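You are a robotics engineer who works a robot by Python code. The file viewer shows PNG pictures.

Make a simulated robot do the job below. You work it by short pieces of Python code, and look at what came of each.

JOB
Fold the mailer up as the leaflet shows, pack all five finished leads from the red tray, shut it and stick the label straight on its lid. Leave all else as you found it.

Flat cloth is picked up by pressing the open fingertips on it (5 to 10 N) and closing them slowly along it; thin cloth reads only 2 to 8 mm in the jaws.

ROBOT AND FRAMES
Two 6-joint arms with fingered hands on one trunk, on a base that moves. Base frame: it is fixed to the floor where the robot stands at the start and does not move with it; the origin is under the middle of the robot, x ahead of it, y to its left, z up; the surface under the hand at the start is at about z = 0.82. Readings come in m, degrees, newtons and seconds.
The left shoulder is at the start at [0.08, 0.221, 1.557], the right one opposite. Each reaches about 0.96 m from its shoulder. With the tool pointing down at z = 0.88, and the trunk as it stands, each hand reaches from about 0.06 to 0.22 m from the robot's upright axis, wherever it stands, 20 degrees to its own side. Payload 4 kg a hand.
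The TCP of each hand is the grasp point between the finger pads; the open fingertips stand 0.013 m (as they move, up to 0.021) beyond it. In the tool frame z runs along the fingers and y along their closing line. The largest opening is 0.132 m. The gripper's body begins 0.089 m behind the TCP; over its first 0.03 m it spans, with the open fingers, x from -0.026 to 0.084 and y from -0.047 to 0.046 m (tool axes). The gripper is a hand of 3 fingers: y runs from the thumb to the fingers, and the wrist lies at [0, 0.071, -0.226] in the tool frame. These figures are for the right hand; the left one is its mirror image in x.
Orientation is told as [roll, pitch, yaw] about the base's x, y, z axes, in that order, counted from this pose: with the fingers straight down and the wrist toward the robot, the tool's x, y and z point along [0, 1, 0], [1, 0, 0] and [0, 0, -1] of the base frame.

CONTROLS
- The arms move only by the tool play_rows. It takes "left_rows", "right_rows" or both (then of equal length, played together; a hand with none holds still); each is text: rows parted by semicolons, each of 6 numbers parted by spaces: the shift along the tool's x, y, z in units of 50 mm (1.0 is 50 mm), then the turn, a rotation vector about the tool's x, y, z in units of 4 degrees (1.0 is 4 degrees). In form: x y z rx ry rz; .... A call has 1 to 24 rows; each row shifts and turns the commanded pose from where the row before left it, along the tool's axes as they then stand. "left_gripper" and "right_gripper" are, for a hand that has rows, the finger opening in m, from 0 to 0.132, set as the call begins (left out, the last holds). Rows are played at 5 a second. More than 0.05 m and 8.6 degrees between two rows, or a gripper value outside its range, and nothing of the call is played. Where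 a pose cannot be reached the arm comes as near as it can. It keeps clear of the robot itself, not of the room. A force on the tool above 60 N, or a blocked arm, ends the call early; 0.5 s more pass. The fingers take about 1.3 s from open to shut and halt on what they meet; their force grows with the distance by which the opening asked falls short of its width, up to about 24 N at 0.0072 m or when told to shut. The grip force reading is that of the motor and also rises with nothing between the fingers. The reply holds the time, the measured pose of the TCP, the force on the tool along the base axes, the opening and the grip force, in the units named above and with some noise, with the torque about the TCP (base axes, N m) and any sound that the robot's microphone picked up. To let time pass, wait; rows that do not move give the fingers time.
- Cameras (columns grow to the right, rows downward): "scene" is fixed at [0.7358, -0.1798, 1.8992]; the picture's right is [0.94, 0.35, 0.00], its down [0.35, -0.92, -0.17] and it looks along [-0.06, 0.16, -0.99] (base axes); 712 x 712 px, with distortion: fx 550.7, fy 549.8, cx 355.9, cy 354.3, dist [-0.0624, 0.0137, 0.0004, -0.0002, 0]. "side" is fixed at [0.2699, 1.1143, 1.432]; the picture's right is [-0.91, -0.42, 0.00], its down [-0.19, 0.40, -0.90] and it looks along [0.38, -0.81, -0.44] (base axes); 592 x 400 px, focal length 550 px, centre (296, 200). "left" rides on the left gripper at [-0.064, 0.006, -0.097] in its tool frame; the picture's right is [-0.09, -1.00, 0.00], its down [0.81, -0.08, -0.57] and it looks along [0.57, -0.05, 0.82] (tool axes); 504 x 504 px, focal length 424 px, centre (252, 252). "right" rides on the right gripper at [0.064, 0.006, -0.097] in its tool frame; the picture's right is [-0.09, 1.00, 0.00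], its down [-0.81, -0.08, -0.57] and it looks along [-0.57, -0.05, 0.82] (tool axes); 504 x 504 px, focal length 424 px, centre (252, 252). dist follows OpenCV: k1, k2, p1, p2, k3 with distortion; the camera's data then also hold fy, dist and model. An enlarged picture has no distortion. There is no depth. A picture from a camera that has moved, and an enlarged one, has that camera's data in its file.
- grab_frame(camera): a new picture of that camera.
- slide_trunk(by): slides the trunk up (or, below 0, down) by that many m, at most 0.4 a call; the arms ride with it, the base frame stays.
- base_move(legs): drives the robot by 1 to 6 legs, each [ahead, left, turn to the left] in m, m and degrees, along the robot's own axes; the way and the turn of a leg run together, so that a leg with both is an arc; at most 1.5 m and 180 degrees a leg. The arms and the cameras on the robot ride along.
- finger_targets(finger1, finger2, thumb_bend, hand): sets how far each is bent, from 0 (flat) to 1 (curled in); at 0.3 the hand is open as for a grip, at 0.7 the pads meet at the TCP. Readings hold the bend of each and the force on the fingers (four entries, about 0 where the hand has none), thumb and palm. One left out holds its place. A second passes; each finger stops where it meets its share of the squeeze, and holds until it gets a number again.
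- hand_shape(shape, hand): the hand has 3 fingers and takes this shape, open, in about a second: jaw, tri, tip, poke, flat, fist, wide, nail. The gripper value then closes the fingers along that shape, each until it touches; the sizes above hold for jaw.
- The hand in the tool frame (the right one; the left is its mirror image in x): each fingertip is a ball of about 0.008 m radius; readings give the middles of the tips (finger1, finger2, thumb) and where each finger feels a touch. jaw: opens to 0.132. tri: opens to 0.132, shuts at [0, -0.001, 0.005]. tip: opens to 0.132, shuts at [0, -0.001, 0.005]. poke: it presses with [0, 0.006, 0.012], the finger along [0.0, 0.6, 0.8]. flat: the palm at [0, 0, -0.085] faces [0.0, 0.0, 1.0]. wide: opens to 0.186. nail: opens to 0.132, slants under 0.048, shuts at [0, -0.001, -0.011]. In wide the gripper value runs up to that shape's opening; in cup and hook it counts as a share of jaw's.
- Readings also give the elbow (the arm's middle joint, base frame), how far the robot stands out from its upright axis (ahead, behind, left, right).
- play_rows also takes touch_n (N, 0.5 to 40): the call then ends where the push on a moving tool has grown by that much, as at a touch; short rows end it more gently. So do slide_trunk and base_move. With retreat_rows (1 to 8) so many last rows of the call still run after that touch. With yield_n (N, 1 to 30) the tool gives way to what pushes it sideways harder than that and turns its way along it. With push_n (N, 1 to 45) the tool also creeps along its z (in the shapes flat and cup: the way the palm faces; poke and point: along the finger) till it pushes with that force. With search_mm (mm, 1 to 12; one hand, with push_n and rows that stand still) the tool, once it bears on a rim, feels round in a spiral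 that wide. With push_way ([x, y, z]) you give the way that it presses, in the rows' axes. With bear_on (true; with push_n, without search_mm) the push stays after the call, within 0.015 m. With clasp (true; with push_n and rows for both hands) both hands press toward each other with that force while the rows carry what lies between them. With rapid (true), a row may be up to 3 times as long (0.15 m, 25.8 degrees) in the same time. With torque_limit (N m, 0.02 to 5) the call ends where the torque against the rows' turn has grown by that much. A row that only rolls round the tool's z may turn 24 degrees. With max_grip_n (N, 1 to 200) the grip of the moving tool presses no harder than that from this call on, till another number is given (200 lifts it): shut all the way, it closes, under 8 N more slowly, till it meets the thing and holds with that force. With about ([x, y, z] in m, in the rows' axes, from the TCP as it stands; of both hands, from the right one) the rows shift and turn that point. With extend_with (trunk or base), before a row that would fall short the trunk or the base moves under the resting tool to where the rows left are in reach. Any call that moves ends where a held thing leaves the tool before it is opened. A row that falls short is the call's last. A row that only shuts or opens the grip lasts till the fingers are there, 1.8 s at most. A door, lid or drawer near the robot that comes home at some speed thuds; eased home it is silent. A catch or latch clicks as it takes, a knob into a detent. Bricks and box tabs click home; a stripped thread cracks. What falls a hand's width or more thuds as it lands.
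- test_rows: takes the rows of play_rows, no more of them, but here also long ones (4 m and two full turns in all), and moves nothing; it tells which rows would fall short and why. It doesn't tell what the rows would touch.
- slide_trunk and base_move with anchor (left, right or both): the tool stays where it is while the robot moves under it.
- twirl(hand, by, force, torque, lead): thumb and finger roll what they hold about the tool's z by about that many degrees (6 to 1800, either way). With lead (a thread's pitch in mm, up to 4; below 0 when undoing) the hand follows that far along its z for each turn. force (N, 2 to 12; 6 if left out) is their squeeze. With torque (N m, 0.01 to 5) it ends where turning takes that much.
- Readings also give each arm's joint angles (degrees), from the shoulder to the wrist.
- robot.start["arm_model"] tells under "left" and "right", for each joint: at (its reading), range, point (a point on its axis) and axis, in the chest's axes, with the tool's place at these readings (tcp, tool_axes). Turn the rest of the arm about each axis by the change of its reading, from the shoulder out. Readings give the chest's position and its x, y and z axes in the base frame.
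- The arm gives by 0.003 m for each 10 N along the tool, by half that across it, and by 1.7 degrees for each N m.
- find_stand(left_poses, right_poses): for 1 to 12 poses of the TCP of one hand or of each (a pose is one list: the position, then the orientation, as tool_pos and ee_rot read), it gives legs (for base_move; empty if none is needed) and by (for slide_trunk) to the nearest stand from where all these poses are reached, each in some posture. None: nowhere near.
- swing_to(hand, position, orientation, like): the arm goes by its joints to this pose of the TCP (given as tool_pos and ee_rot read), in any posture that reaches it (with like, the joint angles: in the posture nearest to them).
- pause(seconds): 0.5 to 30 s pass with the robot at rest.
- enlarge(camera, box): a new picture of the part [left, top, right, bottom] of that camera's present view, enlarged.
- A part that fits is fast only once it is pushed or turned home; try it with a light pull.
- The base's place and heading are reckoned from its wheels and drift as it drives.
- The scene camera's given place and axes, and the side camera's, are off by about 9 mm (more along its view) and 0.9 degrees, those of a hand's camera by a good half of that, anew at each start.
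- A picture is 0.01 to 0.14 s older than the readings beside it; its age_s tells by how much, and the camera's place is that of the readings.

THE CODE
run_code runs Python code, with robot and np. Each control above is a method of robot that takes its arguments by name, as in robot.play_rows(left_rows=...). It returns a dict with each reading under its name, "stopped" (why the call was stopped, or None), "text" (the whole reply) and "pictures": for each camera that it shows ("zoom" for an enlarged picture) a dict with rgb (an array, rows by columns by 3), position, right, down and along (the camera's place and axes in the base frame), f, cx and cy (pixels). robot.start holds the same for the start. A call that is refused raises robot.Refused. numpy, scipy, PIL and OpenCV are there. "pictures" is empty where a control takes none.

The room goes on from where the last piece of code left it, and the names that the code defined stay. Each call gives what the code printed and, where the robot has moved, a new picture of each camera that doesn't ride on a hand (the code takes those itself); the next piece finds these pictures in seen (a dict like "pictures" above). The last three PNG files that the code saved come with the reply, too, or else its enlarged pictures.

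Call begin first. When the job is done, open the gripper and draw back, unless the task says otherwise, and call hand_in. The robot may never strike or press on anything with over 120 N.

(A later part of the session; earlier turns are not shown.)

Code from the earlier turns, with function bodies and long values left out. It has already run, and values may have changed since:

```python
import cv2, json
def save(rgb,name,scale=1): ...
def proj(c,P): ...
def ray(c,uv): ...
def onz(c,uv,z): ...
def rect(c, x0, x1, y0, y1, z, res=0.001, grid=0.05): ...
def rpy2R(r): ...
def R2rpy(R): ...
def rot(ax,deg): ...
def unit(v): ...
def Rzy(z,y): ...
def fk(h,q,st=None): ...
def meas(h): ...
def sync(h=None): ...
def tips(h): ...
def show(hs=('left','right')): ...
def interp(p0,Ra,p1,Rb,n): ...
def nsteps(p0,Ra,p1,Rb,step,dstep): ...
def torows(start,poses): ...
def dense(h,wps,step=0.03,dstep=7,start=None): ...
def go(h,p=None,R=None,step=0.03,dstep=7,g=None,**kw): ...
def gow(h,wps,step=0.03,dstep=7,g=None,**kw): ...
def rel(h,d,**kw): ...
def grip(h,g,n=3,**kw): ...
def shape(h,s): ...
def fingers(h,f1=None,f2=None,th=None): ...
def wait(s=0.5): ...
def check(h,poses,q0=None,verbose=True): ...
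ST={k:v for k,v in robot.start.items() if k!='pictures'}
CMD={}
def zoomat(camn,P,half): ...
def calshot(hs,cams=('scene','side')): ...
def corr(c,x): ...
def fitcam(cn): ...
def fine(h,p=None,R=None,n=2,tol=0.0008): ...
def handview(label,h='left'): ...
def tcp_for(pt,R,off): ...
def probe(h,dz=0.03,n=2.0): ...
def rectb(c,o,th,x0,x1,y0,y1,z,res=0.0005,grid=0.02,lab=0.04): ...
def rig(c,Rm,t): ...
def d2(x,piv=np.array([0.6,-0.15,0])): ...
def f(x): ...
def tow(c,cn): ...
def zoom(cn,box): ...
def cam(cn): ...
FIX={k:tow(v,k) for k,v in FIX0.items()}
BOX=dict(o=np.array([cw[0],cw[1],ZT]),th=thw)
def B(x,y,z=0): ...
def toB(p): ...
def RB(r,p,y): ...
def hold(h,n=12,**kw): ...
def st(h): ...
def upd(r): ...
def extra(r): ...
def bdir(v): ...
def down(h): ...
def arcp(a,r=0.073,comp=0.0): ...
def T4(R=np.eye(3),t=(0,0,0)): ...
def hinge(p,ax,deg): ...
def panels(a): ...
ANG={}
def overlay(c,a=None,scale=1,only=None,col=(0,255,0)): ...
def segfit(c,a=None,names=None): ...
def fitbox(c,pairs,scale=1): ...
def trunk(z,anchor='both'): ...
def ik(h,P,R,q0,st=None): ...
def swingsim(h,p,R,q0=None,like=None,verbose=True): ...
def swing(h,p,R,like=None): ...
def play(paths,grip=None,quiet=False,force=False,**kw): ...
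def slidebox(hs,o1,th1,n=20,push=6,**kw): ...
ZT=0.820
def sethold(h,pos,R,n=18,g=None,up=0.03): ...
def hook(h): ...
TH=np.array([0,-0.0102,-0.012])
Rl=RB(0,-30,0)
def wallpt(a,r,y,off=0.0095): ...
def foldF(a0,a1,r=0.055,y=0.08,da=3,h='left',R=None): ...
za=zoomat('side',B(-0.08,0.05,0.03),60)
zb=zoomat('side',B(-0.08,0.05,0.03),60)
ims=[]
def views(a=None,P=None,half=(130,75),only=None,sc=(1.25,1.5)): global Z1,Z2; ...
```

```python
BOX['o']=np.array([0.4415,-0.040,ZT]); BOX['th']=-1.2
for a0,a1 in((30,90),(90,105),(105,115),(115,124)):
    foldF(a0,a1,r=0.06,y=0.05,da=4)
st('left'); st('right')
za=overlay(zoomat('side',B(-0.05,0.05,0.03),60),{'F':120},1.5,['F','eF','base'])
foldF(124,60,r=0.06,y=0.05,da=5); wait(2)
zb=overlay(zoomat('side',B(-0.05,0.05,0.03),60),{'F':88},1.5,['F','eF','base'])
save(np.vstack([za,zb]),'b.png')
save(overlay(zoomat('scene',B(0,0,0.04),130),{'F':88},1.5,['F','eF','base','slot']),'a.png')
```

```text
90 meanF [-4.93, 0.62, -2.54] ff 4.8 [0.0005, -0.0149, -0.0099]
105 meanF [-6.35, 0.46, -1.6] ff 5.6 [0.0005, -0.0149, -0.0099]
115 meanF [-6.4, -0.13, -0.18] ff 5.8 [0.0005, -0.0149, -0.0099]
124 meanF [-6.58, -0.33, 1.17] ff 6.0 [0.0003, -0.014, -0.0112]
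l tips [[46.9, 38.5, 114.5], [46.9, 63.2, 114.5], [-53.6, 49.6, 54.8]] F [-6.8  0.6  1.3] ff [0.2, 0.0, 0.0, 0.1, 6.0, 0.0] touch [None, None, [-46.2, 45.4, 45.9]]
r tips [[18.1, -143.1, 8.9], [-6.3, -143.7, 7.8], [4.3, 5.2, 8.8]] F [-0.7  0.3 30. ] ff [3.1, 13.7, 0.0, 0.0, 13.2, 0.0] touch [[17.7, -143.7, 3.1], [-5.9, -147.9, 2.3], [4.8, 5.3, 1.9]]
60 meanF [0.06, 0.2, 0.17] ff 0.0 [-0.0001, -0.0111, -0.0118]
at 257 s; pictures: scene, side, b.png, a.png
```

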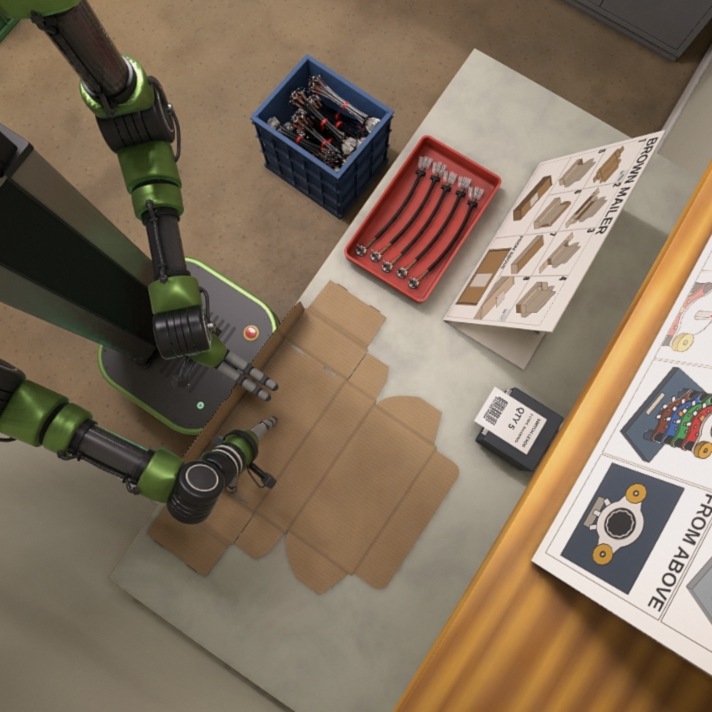

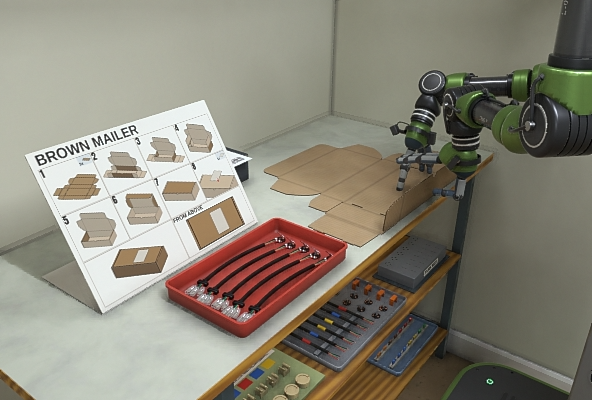

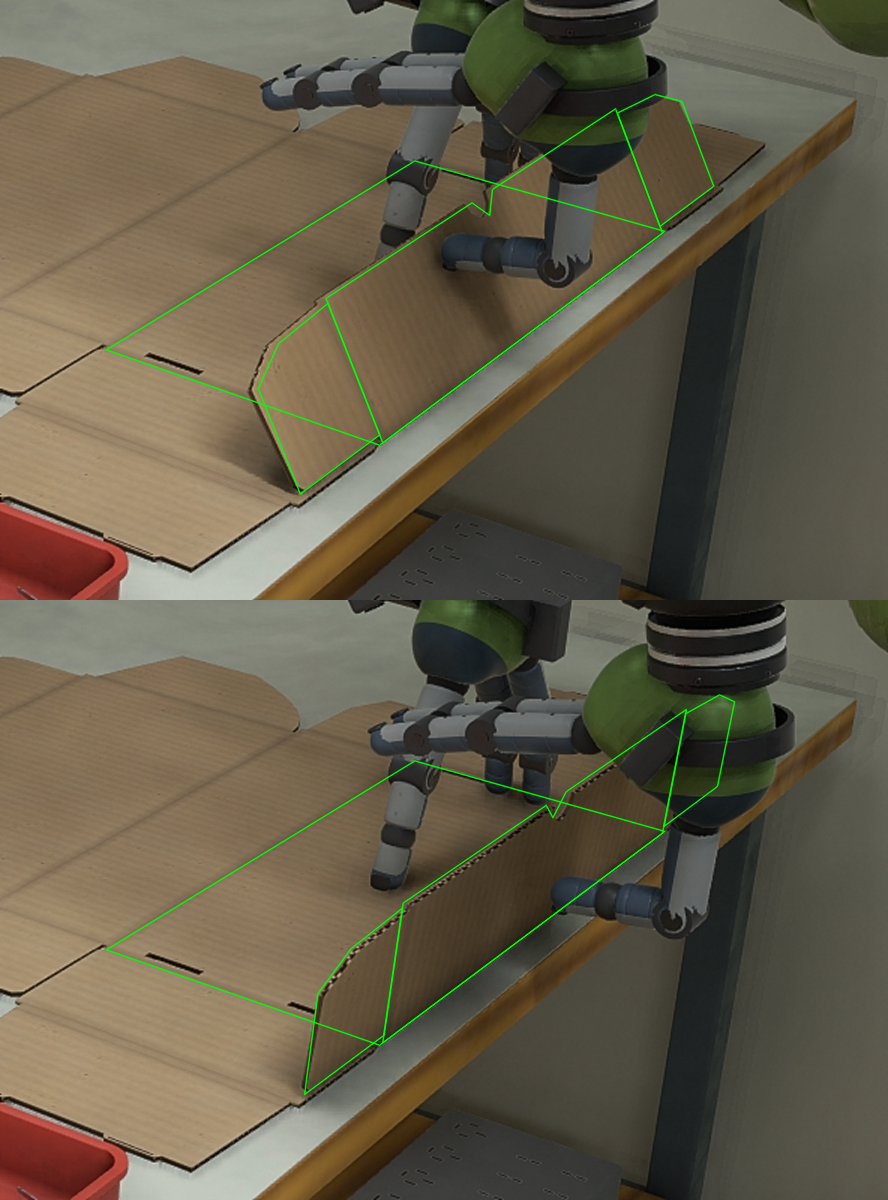

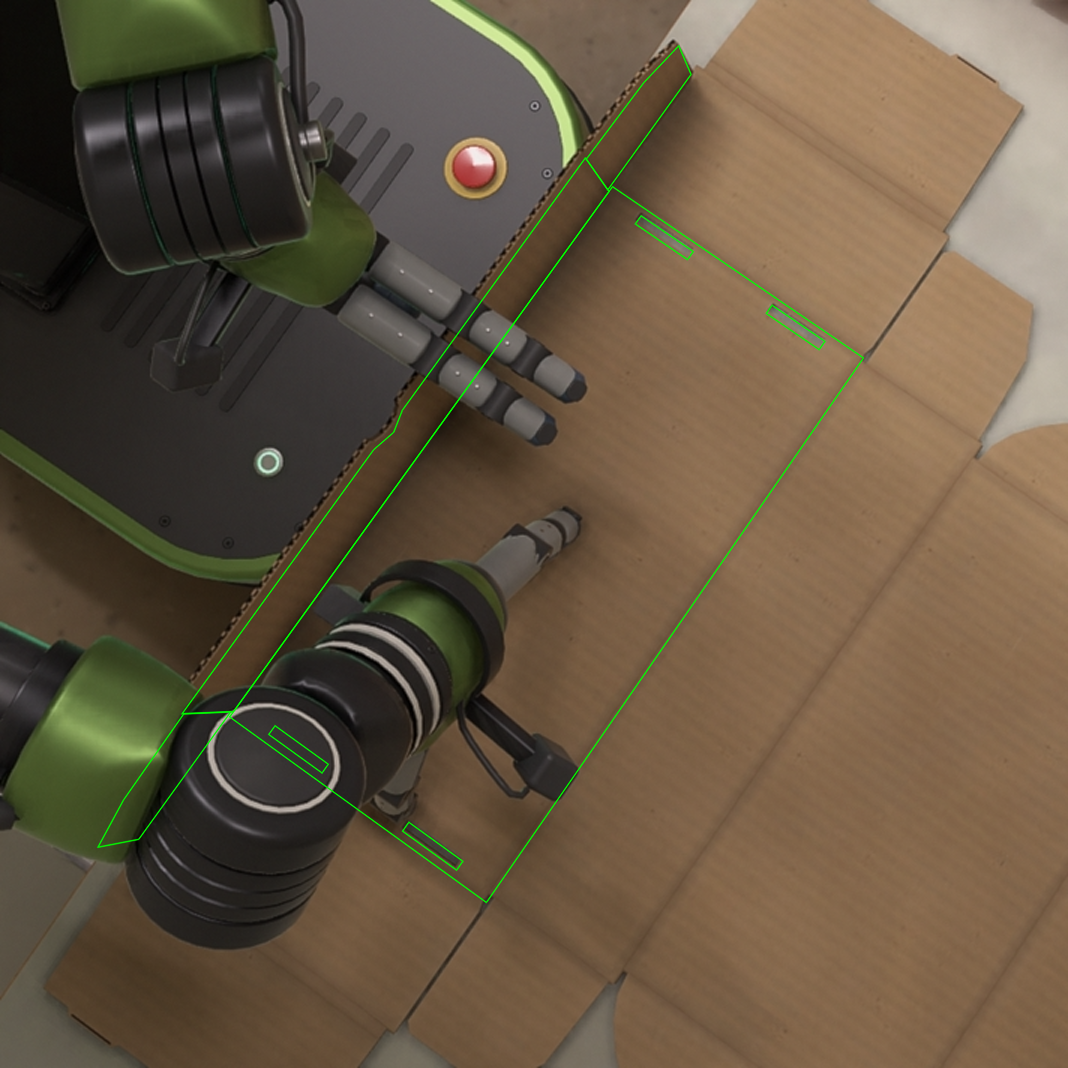

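```python
def tri(obs):
    A=np.zeros((3,3)); b=np.zeros(3); L=[]
    for c,uv in obs:
        d=ray(c,uv); M=np.eye(3)-np.outer(d,d); A+=M; b+=M@c['position']; L.append((M,c['position']))
    p=np.linalg.solve(A,b); return p,max(np.linalg.norm(M@(p-o)) for M,o in L)
for nm,a,b in[('leafTR',(552,332),(203,100)),('leafBR',(445,320),(258,221)),('leafTL',(662,132),(25,153)),('label corner',(494,387),(251,158)),('tray corner',(425,301),(276,219)),('table FR',(110,578),(495,152))]:
    print(nm,tri([(FIX['scene'],a),(FIX['side'],b)]))
print('room corner',onz(FIX['side'],(333,112),ZT))
col=r'''
def chain(base,tip,L,side):
    # planar chain with equal bends, in (y,z); side=+1 knuckles toward +y
    base=np.array(base);tip=np.array(tip); d=np.linalg.norm(tip-base); best=None
    for b in np.radians(np.arange(0,100,1.0)):
        pts=np.cumsum([[0,0]]+[[l*np.sin(-side*b*i),l*np.cos(b*i)] for i,l in enumerate(L)],0)
        if np.linalg.norm(pts[-1])<=d: break
    a=np.arctan2(*(tip-base))-np.arctan2(*pts[-1]); c,s=np.cos(a),np.sin(a)
    return base+np.stack([pts[:,0]*c+pts[:,1]*s,-pts[:,0]*s+pts[:,1]*c],1)
def handsph(h,ft):
    sx=1 if h=='right' else -1; S=[]
    def cap(n,a,b,r0,r1,k):
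        for s in np.linspace(0,1,k): S.append((n,np.array(a)*(1-s)+np.array(b)*s,r0*(1-s)+r1*s))
    for i in(0,1):
        c=chain((0.032,-0.09),ft[i][1:],[0.049,0.033,0.023],1); P=[np.r_[ft[i][0],x] for x in c]
        cap('f%dprox'%i,P[0],P[1],.009,.009,5); cap('f%dmid'%i,P[1],P[2],.009,.008,4); cap('f%ddist'%i,P[2],(P[2]+P[3])/2,.008,.008,2); S.append(('f%dTIP'%i,np.array(ft[i]),.008))
    c=chain((-0.027,-0.09),ft[2][1:],[0.05,0.054],-1); P=[np.r_[0,x] for x in c]
    cap('thprox',P[0],P[1],.010,.011,5); cap('thdist',P[1],P[1]*.25+P[2]*.75,.0095,.008,5); S.append(('thTIP',np.array(ft[2]),.008))
    cap('palm',(0,-.014,-.115),(0,.02,-.118),.029,.029,3); cap('cam',(sx*.04,.006,-.125),(sx*.069,.006,-.102),.012,.016,3)
    cap('acc',(-sx*.032,.004,-.114),(-sx*.032,.004,-.132),.011,.011,2)
    cap('flange',(0,.005,-.147),(0,.04,-.19),.033,.038,3); S.append(('wrist',np.array([0,.071,-.226]),.06))
    return S
def dpoly(P,Q):
    n=unit(np.cross(Q[1]-Q[0],Q[-1]-Q[0])); d=(P-Q[0])@n; Pp=P-d[:,None]*n
    u=unit(Q[1]-Q[0]); v=np.cross(n,u); q2=np.stack([(Q-Q[0])@u,(Q-Q[0])@v],1); p2=np.stack([(Pp-Q[0])@u,(Pp-Q[0])@v],1)
    cn=(q2*1e4).astype(np.float32); e=np.array([max(0,-cv2.pointPolygonTest(cn,(float(x*1e4),float(y*1e4)),True))/1e4 for x,y in p2])
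    return np.hypot(d,e)
OBST={'leaflet':np.array([[0.62,0.33,0.82],[0.775,0.335,1.055],[0.775,0.72,1.055],[0.62,0.72,0.82]]),
 'wall':np.array([[-.5,-.475,0],[1.1,-.475,0],[1.1,-.475,2],[-.5,-.475,2.]]),
 'table':np.array([[.346,-.457,.82],[1.0,-.457,.82],[1.0,.9,.82],[.346,.9,.82]]),
 'tray':np.array([[.365,.322,.855],[.565,.322,.855],[.565,.65,.855],[.365,.65,.855]]),
 'stand':np.array([[.76,.145,.885],[.92,.145,.885],[.92,.275,.885],[.76,.275,.885]])}
def world_sph(h,p,R,ft=None,q=None):
    S=handsph(h,ST[h+'_fingertips'] if ft is None else ft); N=[s[0] for s in S]; P=np.array([s[1] for s in S])@R.T+p; r=np.array([s[2] for s in S])
    if q is not None:
        pts=fk(h,q)[2]; F=np.array([pts[5]*(1-s)+pts[3]*s for s in np.linspace(.15,1,7)]); P=np.vstack([P,F]); r=np.r_[r,np.linspace(.048,.065,7)]; N=N+['forearm']*7
    return N,P,r
def clear(h,p,R,a=None,ft=None,q=None,thr=0.008,other=None,skip=()):
    N,P,r=world_sph(h,p,R,ft,q); out={}
    polys={n:np.array([B(*x) for x in Q]) for n,Q in panels(ANG if a is None else a).items() if not n.startswith('slot')}; polys.update(OBST)
    for n,Q in polys.items():
        if n in skip: continue
        d=dpoly(P,Q)-r-(0.0015 if n not in OBST else 0)
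        for i in np.where(d<thr)[0]:
            k=N[i]+'/'+n; out[k]=min(out.get(k,99),round(d[i]*1000))
    if other is not None:
        N2,P2,r2=other; D=np.linalg.norm(P[:,None]-P2[None],axis=2)-r[:,None]-r2[None]; i,j=np.unravel_index(D.argmin(),D.shape)
        if D[i,j]<0.03: out[N[i]+'/other '+N2[j]]=round(D[i,j]*1000)
    return out
def cur_sph(h): return world_sph(h,*meas(h),q=ST[h+'_joint angles'])
def stz(z): s=dict(ST); c=list(ST['chest position']); c[2]=z; s['chest position']=c; return s
'''
exec(col)
HOOK=[[-0.012,0.1035,-0.0135],[0.012,0.1035,-0.0135],[0,-0.0102,-0.012]]
JAWO=[[-0.012,0.074,0.005],[0.012,0.074,0.005],[0,-0.075,0.004]]
def jawft(g): return [[-0.012,g/2+.008,0.005],[0.012,g/2+.008,0.005],[0,-g/2-.009,0.004]]
def lidpt(K,L,X,Y,off=0.0095):
    M=T4(t=(0,0,0.0015))@hinge((76.5,0),(0,-1,0),K)@hinge((149.5,0),(0,-1,0),L); return B(*(M@np.array([X,Y,-off,1]))[:3])
ST0=ST
for tz in(1.42,):
    ST=stz(tz)
    Rh=RB(0,0,90); hl=(B(-0.045,0.14,0.016),Rh); ql,e=ik('left',*hl,[-8,0,0,80,41,-80,89]); print('hold',ql.round(),e); oth=world_sph('left',*hl,ft=JAWO,q=ql)
    q=np.array([-5,30,0,50,-30,-90,-60.])
    for K,L in((10,0),(30,15),(50,15),(70,15),(85,15),(100,15),(122,15)):
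        hr=min(K+L+5,80); R=rot(bdir([0,-1,0]),hr)@RB(0,-30,90); p=tcp_for(lidpt(K,L,0.245,-0.17),R,TH)
        q,e=ik('right',p,R,q); a={'F':85,'K':K,'L':L}
        print(K,q.round(),round(e),clear('right',p,R,a,HOOK,q,other=oth),'| L',clear('left',*hl,a,JAWO,ql,skip=('base','table','Sl')))
ST=ST0
```

```text
leafTR (array([0.7691, 0.3296, 1.084 ]), np.float64(0.0006321251829772313))
leafBR (array([0.62  , 0.3264, 0.8277]), np.float64(0.002181547069220819))
leafTL (array([0.7597, 0.7444, 1.0853]), np.float64(0.0035237550024014245))
label corner (array([0.7453, 0.23  , 0.9254]), np.float64(0.018915208235118778))
tray corner (array([0.565 , 0.3298, 0.8531]), np.float64(0.002980975342198174))
table FR (array([ 0.3486, -0.4561,  0.8244]), np.float64(0.004772954055004999))
room corner [ 0.9617 -0.4943  0.82  ]
hold [ -8.  -8.   0. 107.  40. -93. 101.] 5.151296211534339e-13
10 [  3.  28.   0.  60. -10. -73. -89.] 0 {'thprox/Dr': 0, 'thdist/Dr': -7, 'thTIP/Dr': 1} | L {}
30 [  3.   4.   0.  95. -11. -49. -84.] 0 {'thprox/Dr': 0, 'thdist/Dr': -7, 'thTIP/Dr': 1} | L {}
50 [  4.  -9.   0. 104. -17. -26. -75.] 0 {'thprox/Dr': 0, 'thdist/Dr': -7, 'thTIP/Dr': 0} | L {}
70 [  5. -18.   0. 110. -30. -13. -61.] 0 {'thprox/Dr': 0, 'thdist/Dr': -7, 'thTIP/Dr': 0} | L {}
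85 [  5. -25.   0. 115. -30. -12. -61.] 0 {'thprox/Dr': 0, 'thdist/Dr': -7, 'thTIP/Dr': 0} | L {}
100 [  6. -32.   0. 118. -38.  -8. -54.] 0 {'thprox/Dr': 0, 'thdist/Dr': -7, 'thTIP/Dr': 0} | L {'cam/L': 0, 'cam/Dl': 0}
122 [   9.  -39.    0.  117.   43.    4. -134.] 0 {'f0dist/L': 6, 'f0TIP/L': 3, 'f0dist/T': 6, 'f0TIP/T': 3, 'thprox/Dr': 0, 'thdist/Dr': -5, 'thTIP/Dr': -1} | L {'palm/L': -24, 'acc/L': 5, 'flange/L': -19, 'acc/T': 7, 'flange/T': -7, 'f0prox/Dl': 7, 'palm/Dl': -25, 'acc/Dl': 5, 'flange/Dl': -19}
at 257 s; pictures: none, as the robot has not moved
```

```python
OBST['leaflet']=np.array([[0.62,0.327,0.825],[0.769,0.329,1.085],[0.76,0.745,1.085],[0.615,0.745,0.825]])
ANG={'F':85}
sync('left'); rel('left',[-0.015,0.03,0.07]); shape('left','jaw')
Rp=RB(0,-14,0); TJ=np.array([0,0,0.0045]); pp=wallpt(85,0.050,0.075,off=0)
check('left',[(tcp_for(pp,Rp,TJ),Rp),(tcp_for(pp+[-0.01,0,0.045],RB(0,-22,0),TJ),RB(0,-22,0))])
print(clear('left',tcp_for(pp,Rp,TJ),Rp,ft=jawft(0.04),other=cur_sph('right')))
gow('left',[(tcp_for(pp+[-0.01,0,0.045],RB(0,-22,0),TJ),RB(0,-22,0))],g=0.04); wait(1)
go('left',tcp_for(pp,Rp,TJ),Rp); fine('left'); st('left')
views(only=['F','eF','base'],sc=(1.25,1.5))
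```

```text
check left err 0.0 qend [ -35.  -10.    0.  106.   11. -111.   37.] qmin [ -35.  -10.    0.   93.   11. -111.   32.] qmax [ -31.   -4.    0.  106.   14. -111.   37.]
{}
l tips [[-53.9, 61.1, 58.9], [-53.6, 85.1, 58.2], [-109.2, 73.4, 45.8]] F [ 0.2 -0.5 -0.9] ff [0.0, 0.0, 0.0, 0.0, 0.1, 0.0] touch None
at 265 s; pictures: scene, side, a.png, b.png
```

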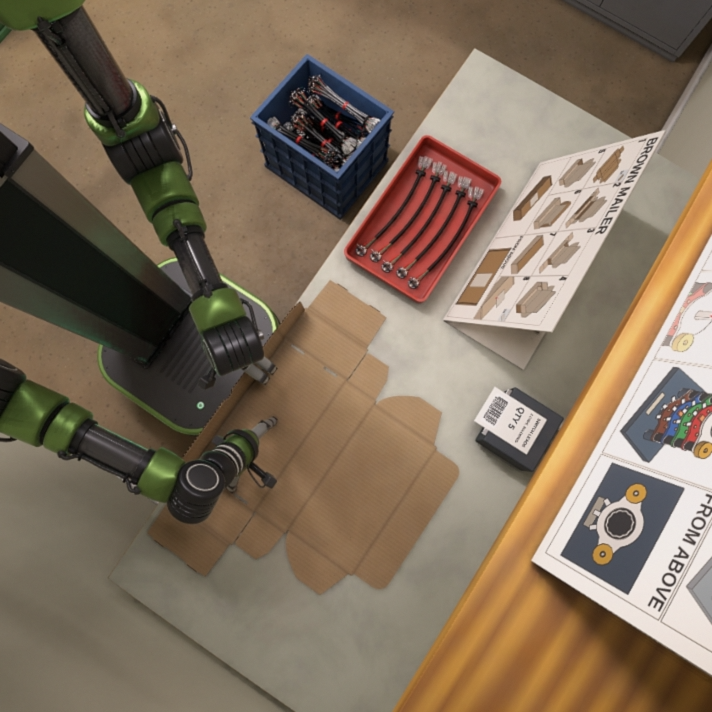

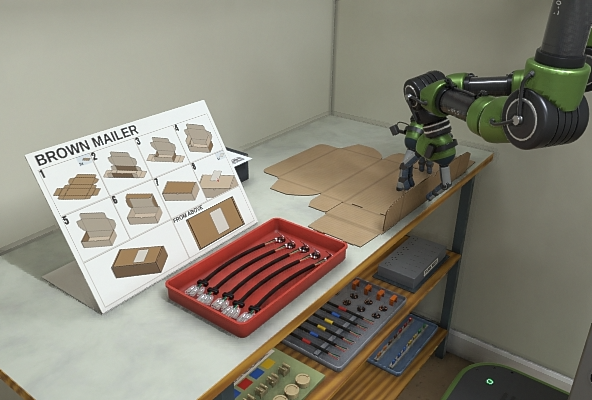

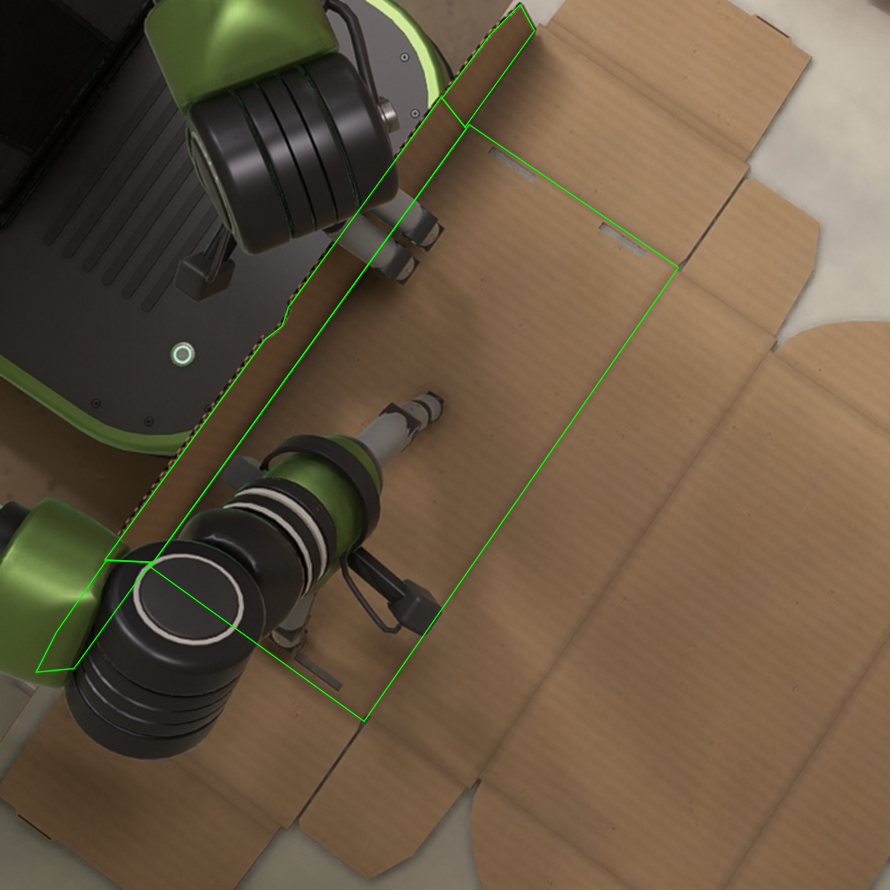

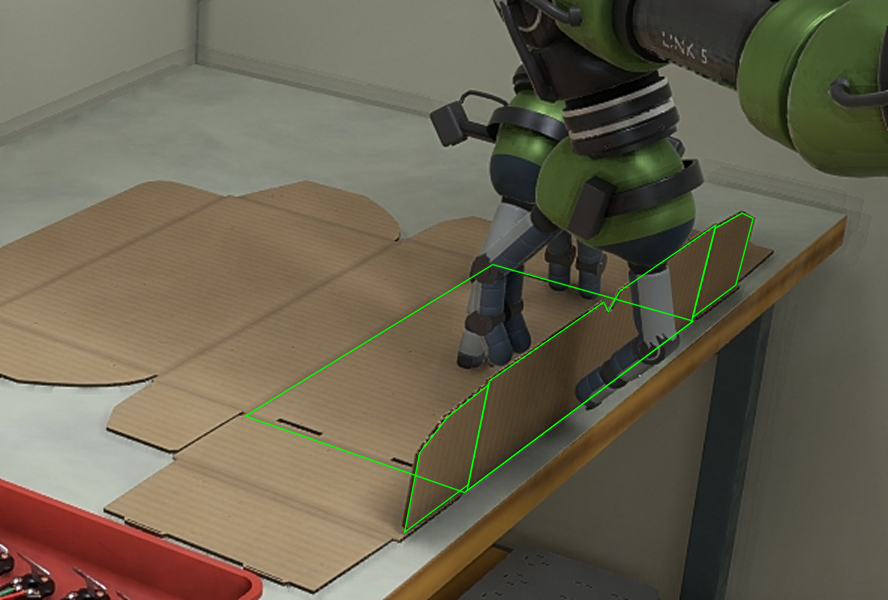

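```python
def pathclear(h,path,a=None,ft=None,skip=(),thr=0.008,other=True,every=2,q0=None):
    q=np.array(ST[h+'_joint angles'] if q0 is None else q0); o=cur_sph('left' if h=='right' else 'right') if other is True else other; res={}; qs=[]; em=0
    for p,R in path[::every]+[path[-1]]:
        q,e=ik(h,p,R,q); qs.append(q); em=max(em,e)
        for k,v in clear(h,p,R,a,ft,q,thr,o,skip).items(): res[k]=min(res.get(k,99),v)
    print('path',h,'err',round(em),'qmin',np.min(qs,0).round(),'qmax',np.max(qs,0).round(),res); return res
grip('left',0.0,8,max_grip_n=16); wait(0.5); st('left'); show('left')
sync('right'); rel('right',[0,0,0.04])
wp=[(B(0.03,-0.16,0.10),RB(0,-20,-60)),(B(0.08,-0.22,0.12),RB(0,-40,0)),(B(0.10,-0.25,0.12),RB(0,-36,75))]
pr=dense('right',wp); pathclear('right',pr)
play({'right':pr}); hook('right'); st('left'); show()
```

```text
l tips [[-75.4, 62.1, 52.9], [-75.3, 85.1, 52.4], [-90.9, 73.6, 50.8]] F [ 0.4 -1.3 -1.6] ff [6.6, 6.6, 0.1, 0.0, 12.8, 0.1] touch [[-80.4, 62.7, 52.3], [-80.6, 85.7, 52.1], [-83.1, 73.1, 51.8]]
left p [0.3614 0.0355 0.8765] rpy [-0.0, -14.0, -1.2] F [0.4, -1.35, -1.6] gap 0.0014 gf 16.2 ff [6.6, 6.6, 0.1, 0.0, 12.8, 0.1] q [-31.5, -4.7, 0.0, 93.6, 13.7, -111.1, 32.8]
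path right err 0 qmin [  -6.   -5.    0.   82.   -4. -104.  -92.] qmax [ 18.  12.   0. 101.  37. -87.  90.] {}
[[0.012, 0.097, -0.0091], [-0.0123, 0.0956, -0.0085], [0.0002, -0.0106, -0.0126]]
l tips [[-74.5, 62.4, 53.0], [-74.4, 85.4, 52.5], [-89.0, 74.3, 51.5]] F [-0.1  0.2  0.1] ff [6.7, 7.2, 0.0, 0.0, 14.0, 0.0] touch [[-79.1, 63.5, 52.4], [-80.1, 86.2, 52.5], [-83.0, 74.4, 51.6]]
left p [0.3623 0.0358 0.8766] rpy [0.1, -13.9, -1.2] F [-0.14, 0.17, 0.1] gap 0.0008 gf 16.1 ff [6.7, 7.2, 0.0, 0.0, 14.0, 0.0] q [-31.5, -4.9, 0.0, 94.0, 13.7, -111.4, 32.9]
right p [ 0.5355 -0.2947  0.9236] rpy [0.8, -36.1, 73.3] F [-0.51, 0.91, 0.0] gap 0.0935 gf 0.0 ff [0.0, 0.0, 0.1, 0.1, 0.1, 0.0] q [18.1, 11.9, 0.0, 80.4, -4.1, -92.7, -92.1]
at 288 s; pictures: scene, side
```

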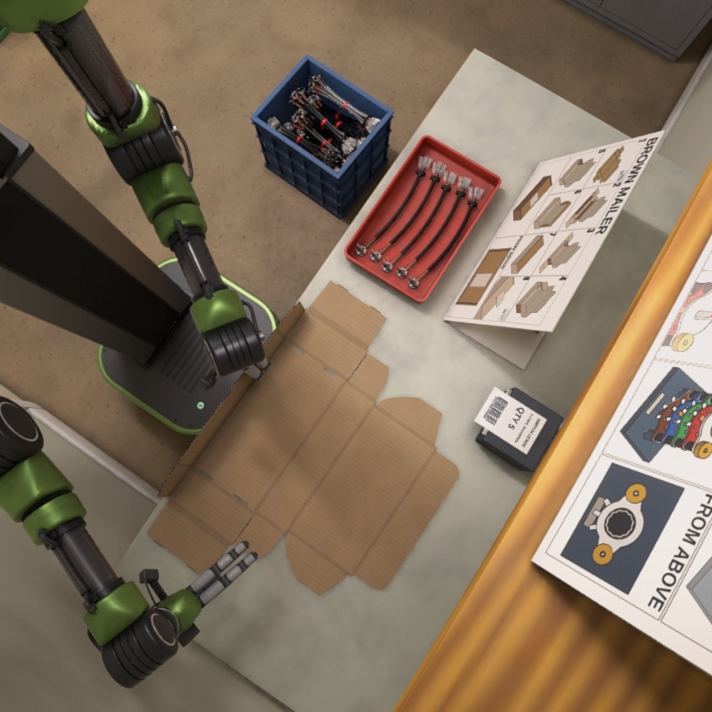

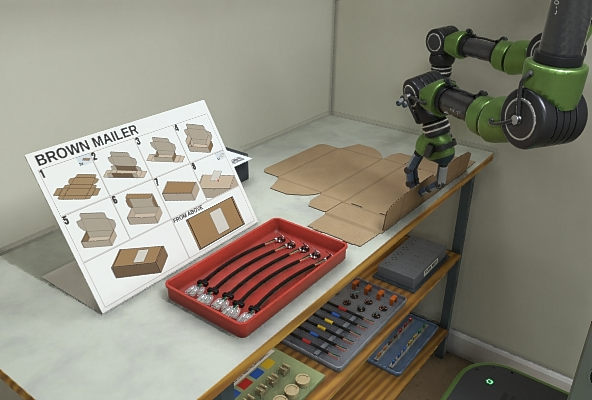

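```python
def arcrot(h,piv,ax,deg,n,start=None):
    p,R=start or CMD[h]; return [(piv+rot(ax,deg*s)@(p-piv),rot(ax,deg*s)@R) for s in np.arange(1,n+1)/n]
sync('left')
play({'left':[CMD['left']]*4},push_n=7); st('left')
piv=B(-0.078,0,0.001); PL0=CMD['left']
play({'left':arcrot('left',piv,bdir([0,1,0]),-26,14)},push_n=7); wait(0.5); st('left'); show('left')
save(zoomat('side',B(0.12,0,0.04),85)['rgb'],'a.png',2)
```

```text
l tips [[-73.1, 61.5, 50.2], [-73.0, 84.5, 49.7], [-87.6, 73.4, 48.7]] F [-1.8  0.6  6.4] ff [7.4, 7.6, 0.0, 0.0, 15.6, 0.1] touch [[-78.5, 62.5, 50.3], [-77.7, 85.1, 49.4], [-81.9, 72.6, 49.0]]
l tips [[-95.1, 62.8, 46.0], [-94.8, 85.8, 45.6], [-107.4, 74.7, 38.3]] F [-2.2  1.4  7.7] ff [8.0, 9.3, 0.0, 0.1, 14.9, 0.0] touch [[-98.9, 63.8, 43.4], [-99.8, 87.0, 43.5], [-102.5, 73.5, 41.6]]
left p [0.3408 0.0366 0.8665] rpy [-0.0, -40.1, -1.2] F [-2.17, 1.47, 7.7] gap 0.001 gf 16.0 ff [8.0, 9.3, 0.0, 0.1, 14.9, 0.0] q [-46.5, -19.2, 0.0, 101.9, -0.1, -82.5, 45.3]
at 292 s; pictures: scene, side, a.png
```

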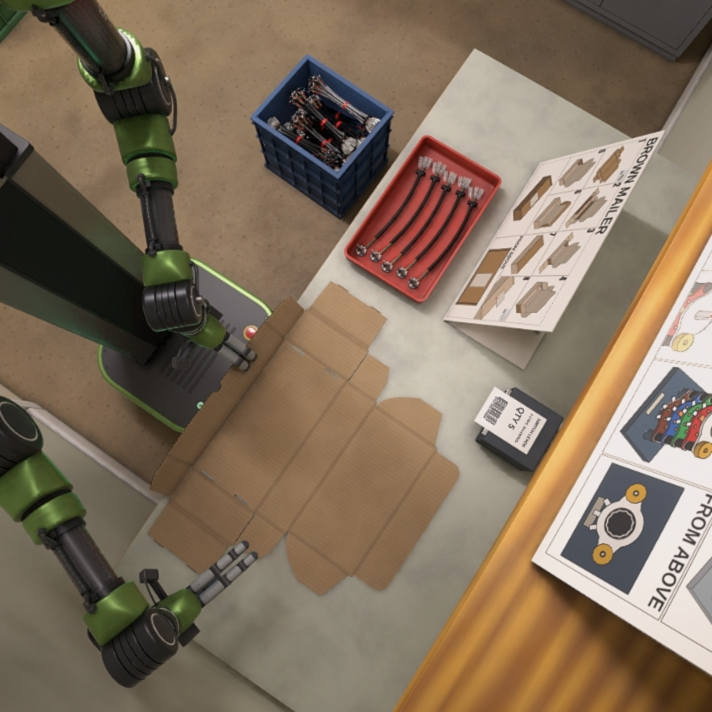

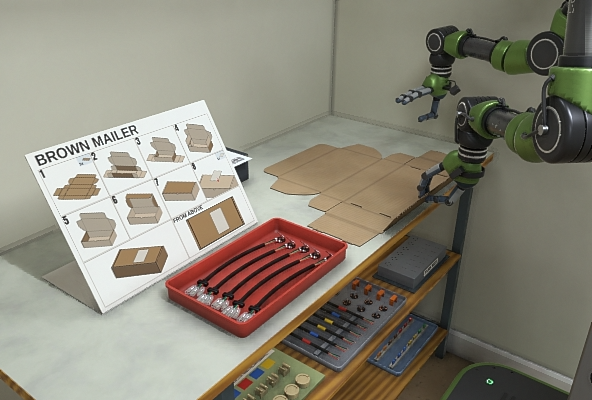

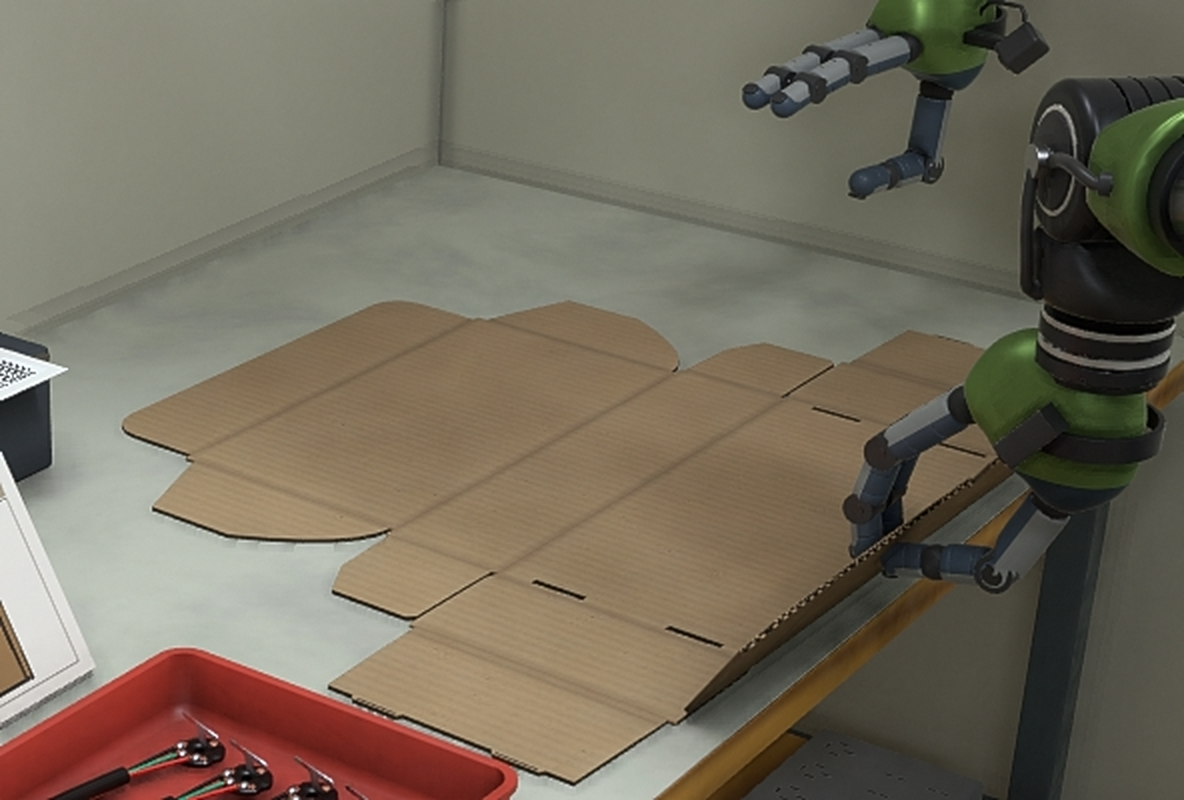

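```python
play({'left':arcrot('left',piv,bdir([0,1,0]),26,14)},push_n=7); wait(0.5); st('left')
sync('left'); rel('left',[0,0,0.002]); wait(0.5); st('left')
z1=zoomat('side',B(0.03,0,0.04),75)
go('left',CMD['left'][0]+[-0.055,0,0],RB(0,-17,0),step=0.004); wait(0.5); st('left'); show('left')
BOX['o']=BOX['o']+[-0.055,0,0]
views(only=['F','eF','base','slot','D'],sc=(1.25,1.5))
```

```text
l tips [[-75.0, 60.5, 51.1], [-74.8, 83.5, 50.6], [-89.4, 72.4, 49.6]] F [-1.  -0.4  6.5] ff [7.3, 8.8, 0.0, 0.1, 16.6, 0.1] touch [[-80.4, 60.3, 50.1], [-80.4, 84.0, 49.3], [-84.0, 72.1, 51.0]]
l tips [[-74.7, 60.6, 51.5], [-74.5, 83.6, 51.0], [-89.1, 72.5, 50.0]] F [-0.  -0.3  1.6] ff [6.8, 8.5, 0.0, 0.1, 15.5, 0.0] touch [[-79.9, 60.4, 52.1], [-79.3, 84.1, 51.2], [-83.8, 72.8, 50.7]]
l tips [[-130.9, 61.3, 49.7], [-132.7, 85.8, 50.7], [-145.9, 73.8, 47.0]] F [ 2.  -0.2  0.7] ff [8.2, 7.0, 0.1, 0.0, 14.2, 0.0] touch [[-136.7, 61.6, 47.8], [-138.2, 84.6, 48.1], [-139.5, 72.8, 48.6]]
left p [0.3051 0.0364 0.8726] rpy [0.4, -17.0, -1.4] F [2.01, -0.27, 0.7] gap 0.001 gf 15.8 ff [8.2, 7.0, 0.1, 0.0, 14.2, 0.0] q [-38.9, -13.3, 0.0, 101.4, 14.1, -106.4, 39.5]
at 301 s; pictures: scene, side, a.png, b.png
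```

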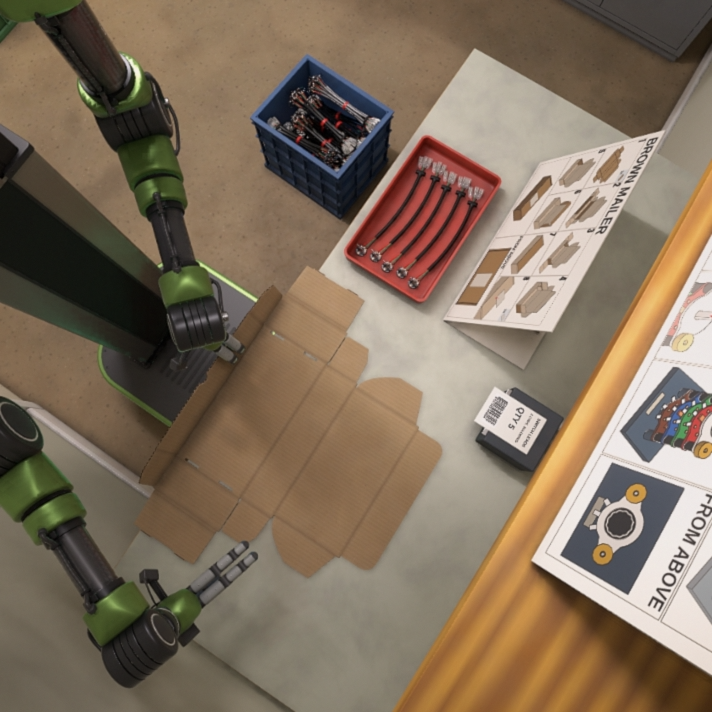

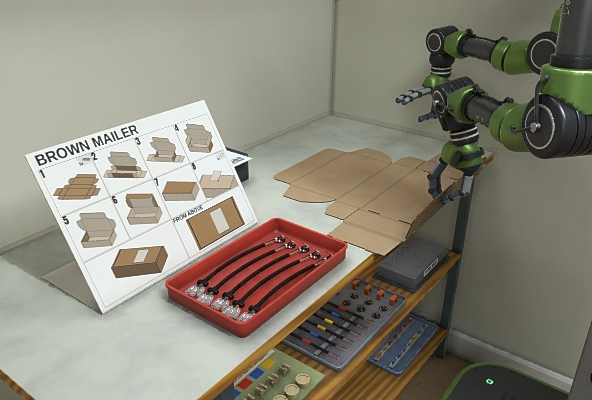

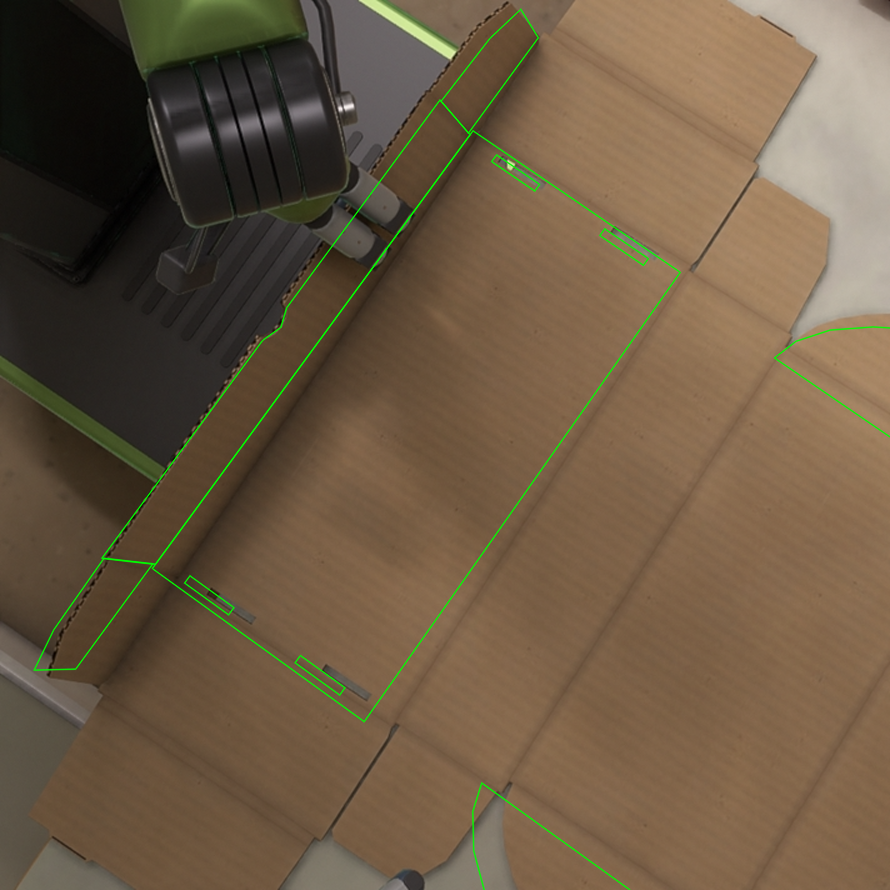

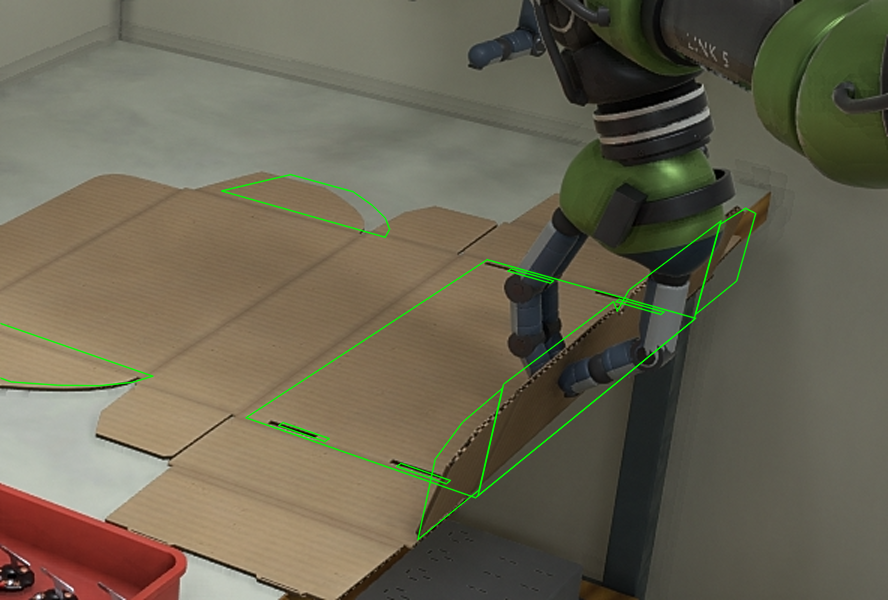

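```python
fitbox(Z1,[((-40,151.5,3),(522,168)),((40,151.5,3),(632,243)),((-40,-151.5,3),(232,607)),((40,-151.5,3),(346,682))],1.25)
go('left',CMD['left'][0]+[-0.014,0,0],None,step=0.003); 
go('left',CMD['left'][0]+[0.006,0,0.001],RB(0,-12,0),step=0.003); wait(0.5); st('left')
for i in range(3):
    rel('left',[-0.001,0,-0.003],step=0.001); wait(0.5); st('left')
views(only=['F','eF','base','slot','D'],P=B(0.12,0,0.04),half=(160,85),sc=(1.25,2))
```

```text
box [ 0.3955 -0.0361  1.1275] [-1.   3.7  0.6 -1.7 -0.  -1.   0.3 -0.7]
l tips [[-91.9, 62.9, 51.2], [-92.3, 86.5, 52.8], [-106.4, 74.1, 50.0]] F [0.2 0.5 1. ] ff [7.4, 7.8, 0.0, 0.1, 15.4, 0.0] touch [[-96.0, 62.8, 49.4], [-97.6, 85.3, 52.1], [-100.7, 73.9, 51.2]]
l tips [[-92.1, 61.1, 49.0], [-91.4, 85.0, 49.7], [-106.7, 72.3, 47.8]] F [-0.5  0.2  4.6] ff [8.3, 7.4, 0.0, 0.0, 15.5, 0.0] touch [[-96.9, 60.6, 48.4], [-98.0, 83.7, 47.6], [-101.4, 72.3, 49.3]]
l tips [[-93.4, 62.8, 44.7], [-93.4, 85.9, 45.8], [-107.9, 74.1, 43.5]] F [-1.5  0.5  3.4] ff [8.5, 7.4, 0.0, 0.0, 15.7, 0.0] touch [[-97.7, 62.4, 43.8], [-98.9, 85.0, 43.7], [-102.5, 74.2, 45.8]]
l tips [[-94.8, 62.5, 40.7], [-94.8, 85.6, 41.8], [-109.4, 73.7, 39.5]] F [-1.4  2.5  5. ] ff [8.5, 7.2, 0.0, 0.0, 15.9, 0.0] touch [[-99.9, 61.4, 39.7], [-99.9, 84.6, 39.4], [-103.5, 74.0, 40.8]]
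at 309 s; pictures: scene, side, a.png, b.png
```

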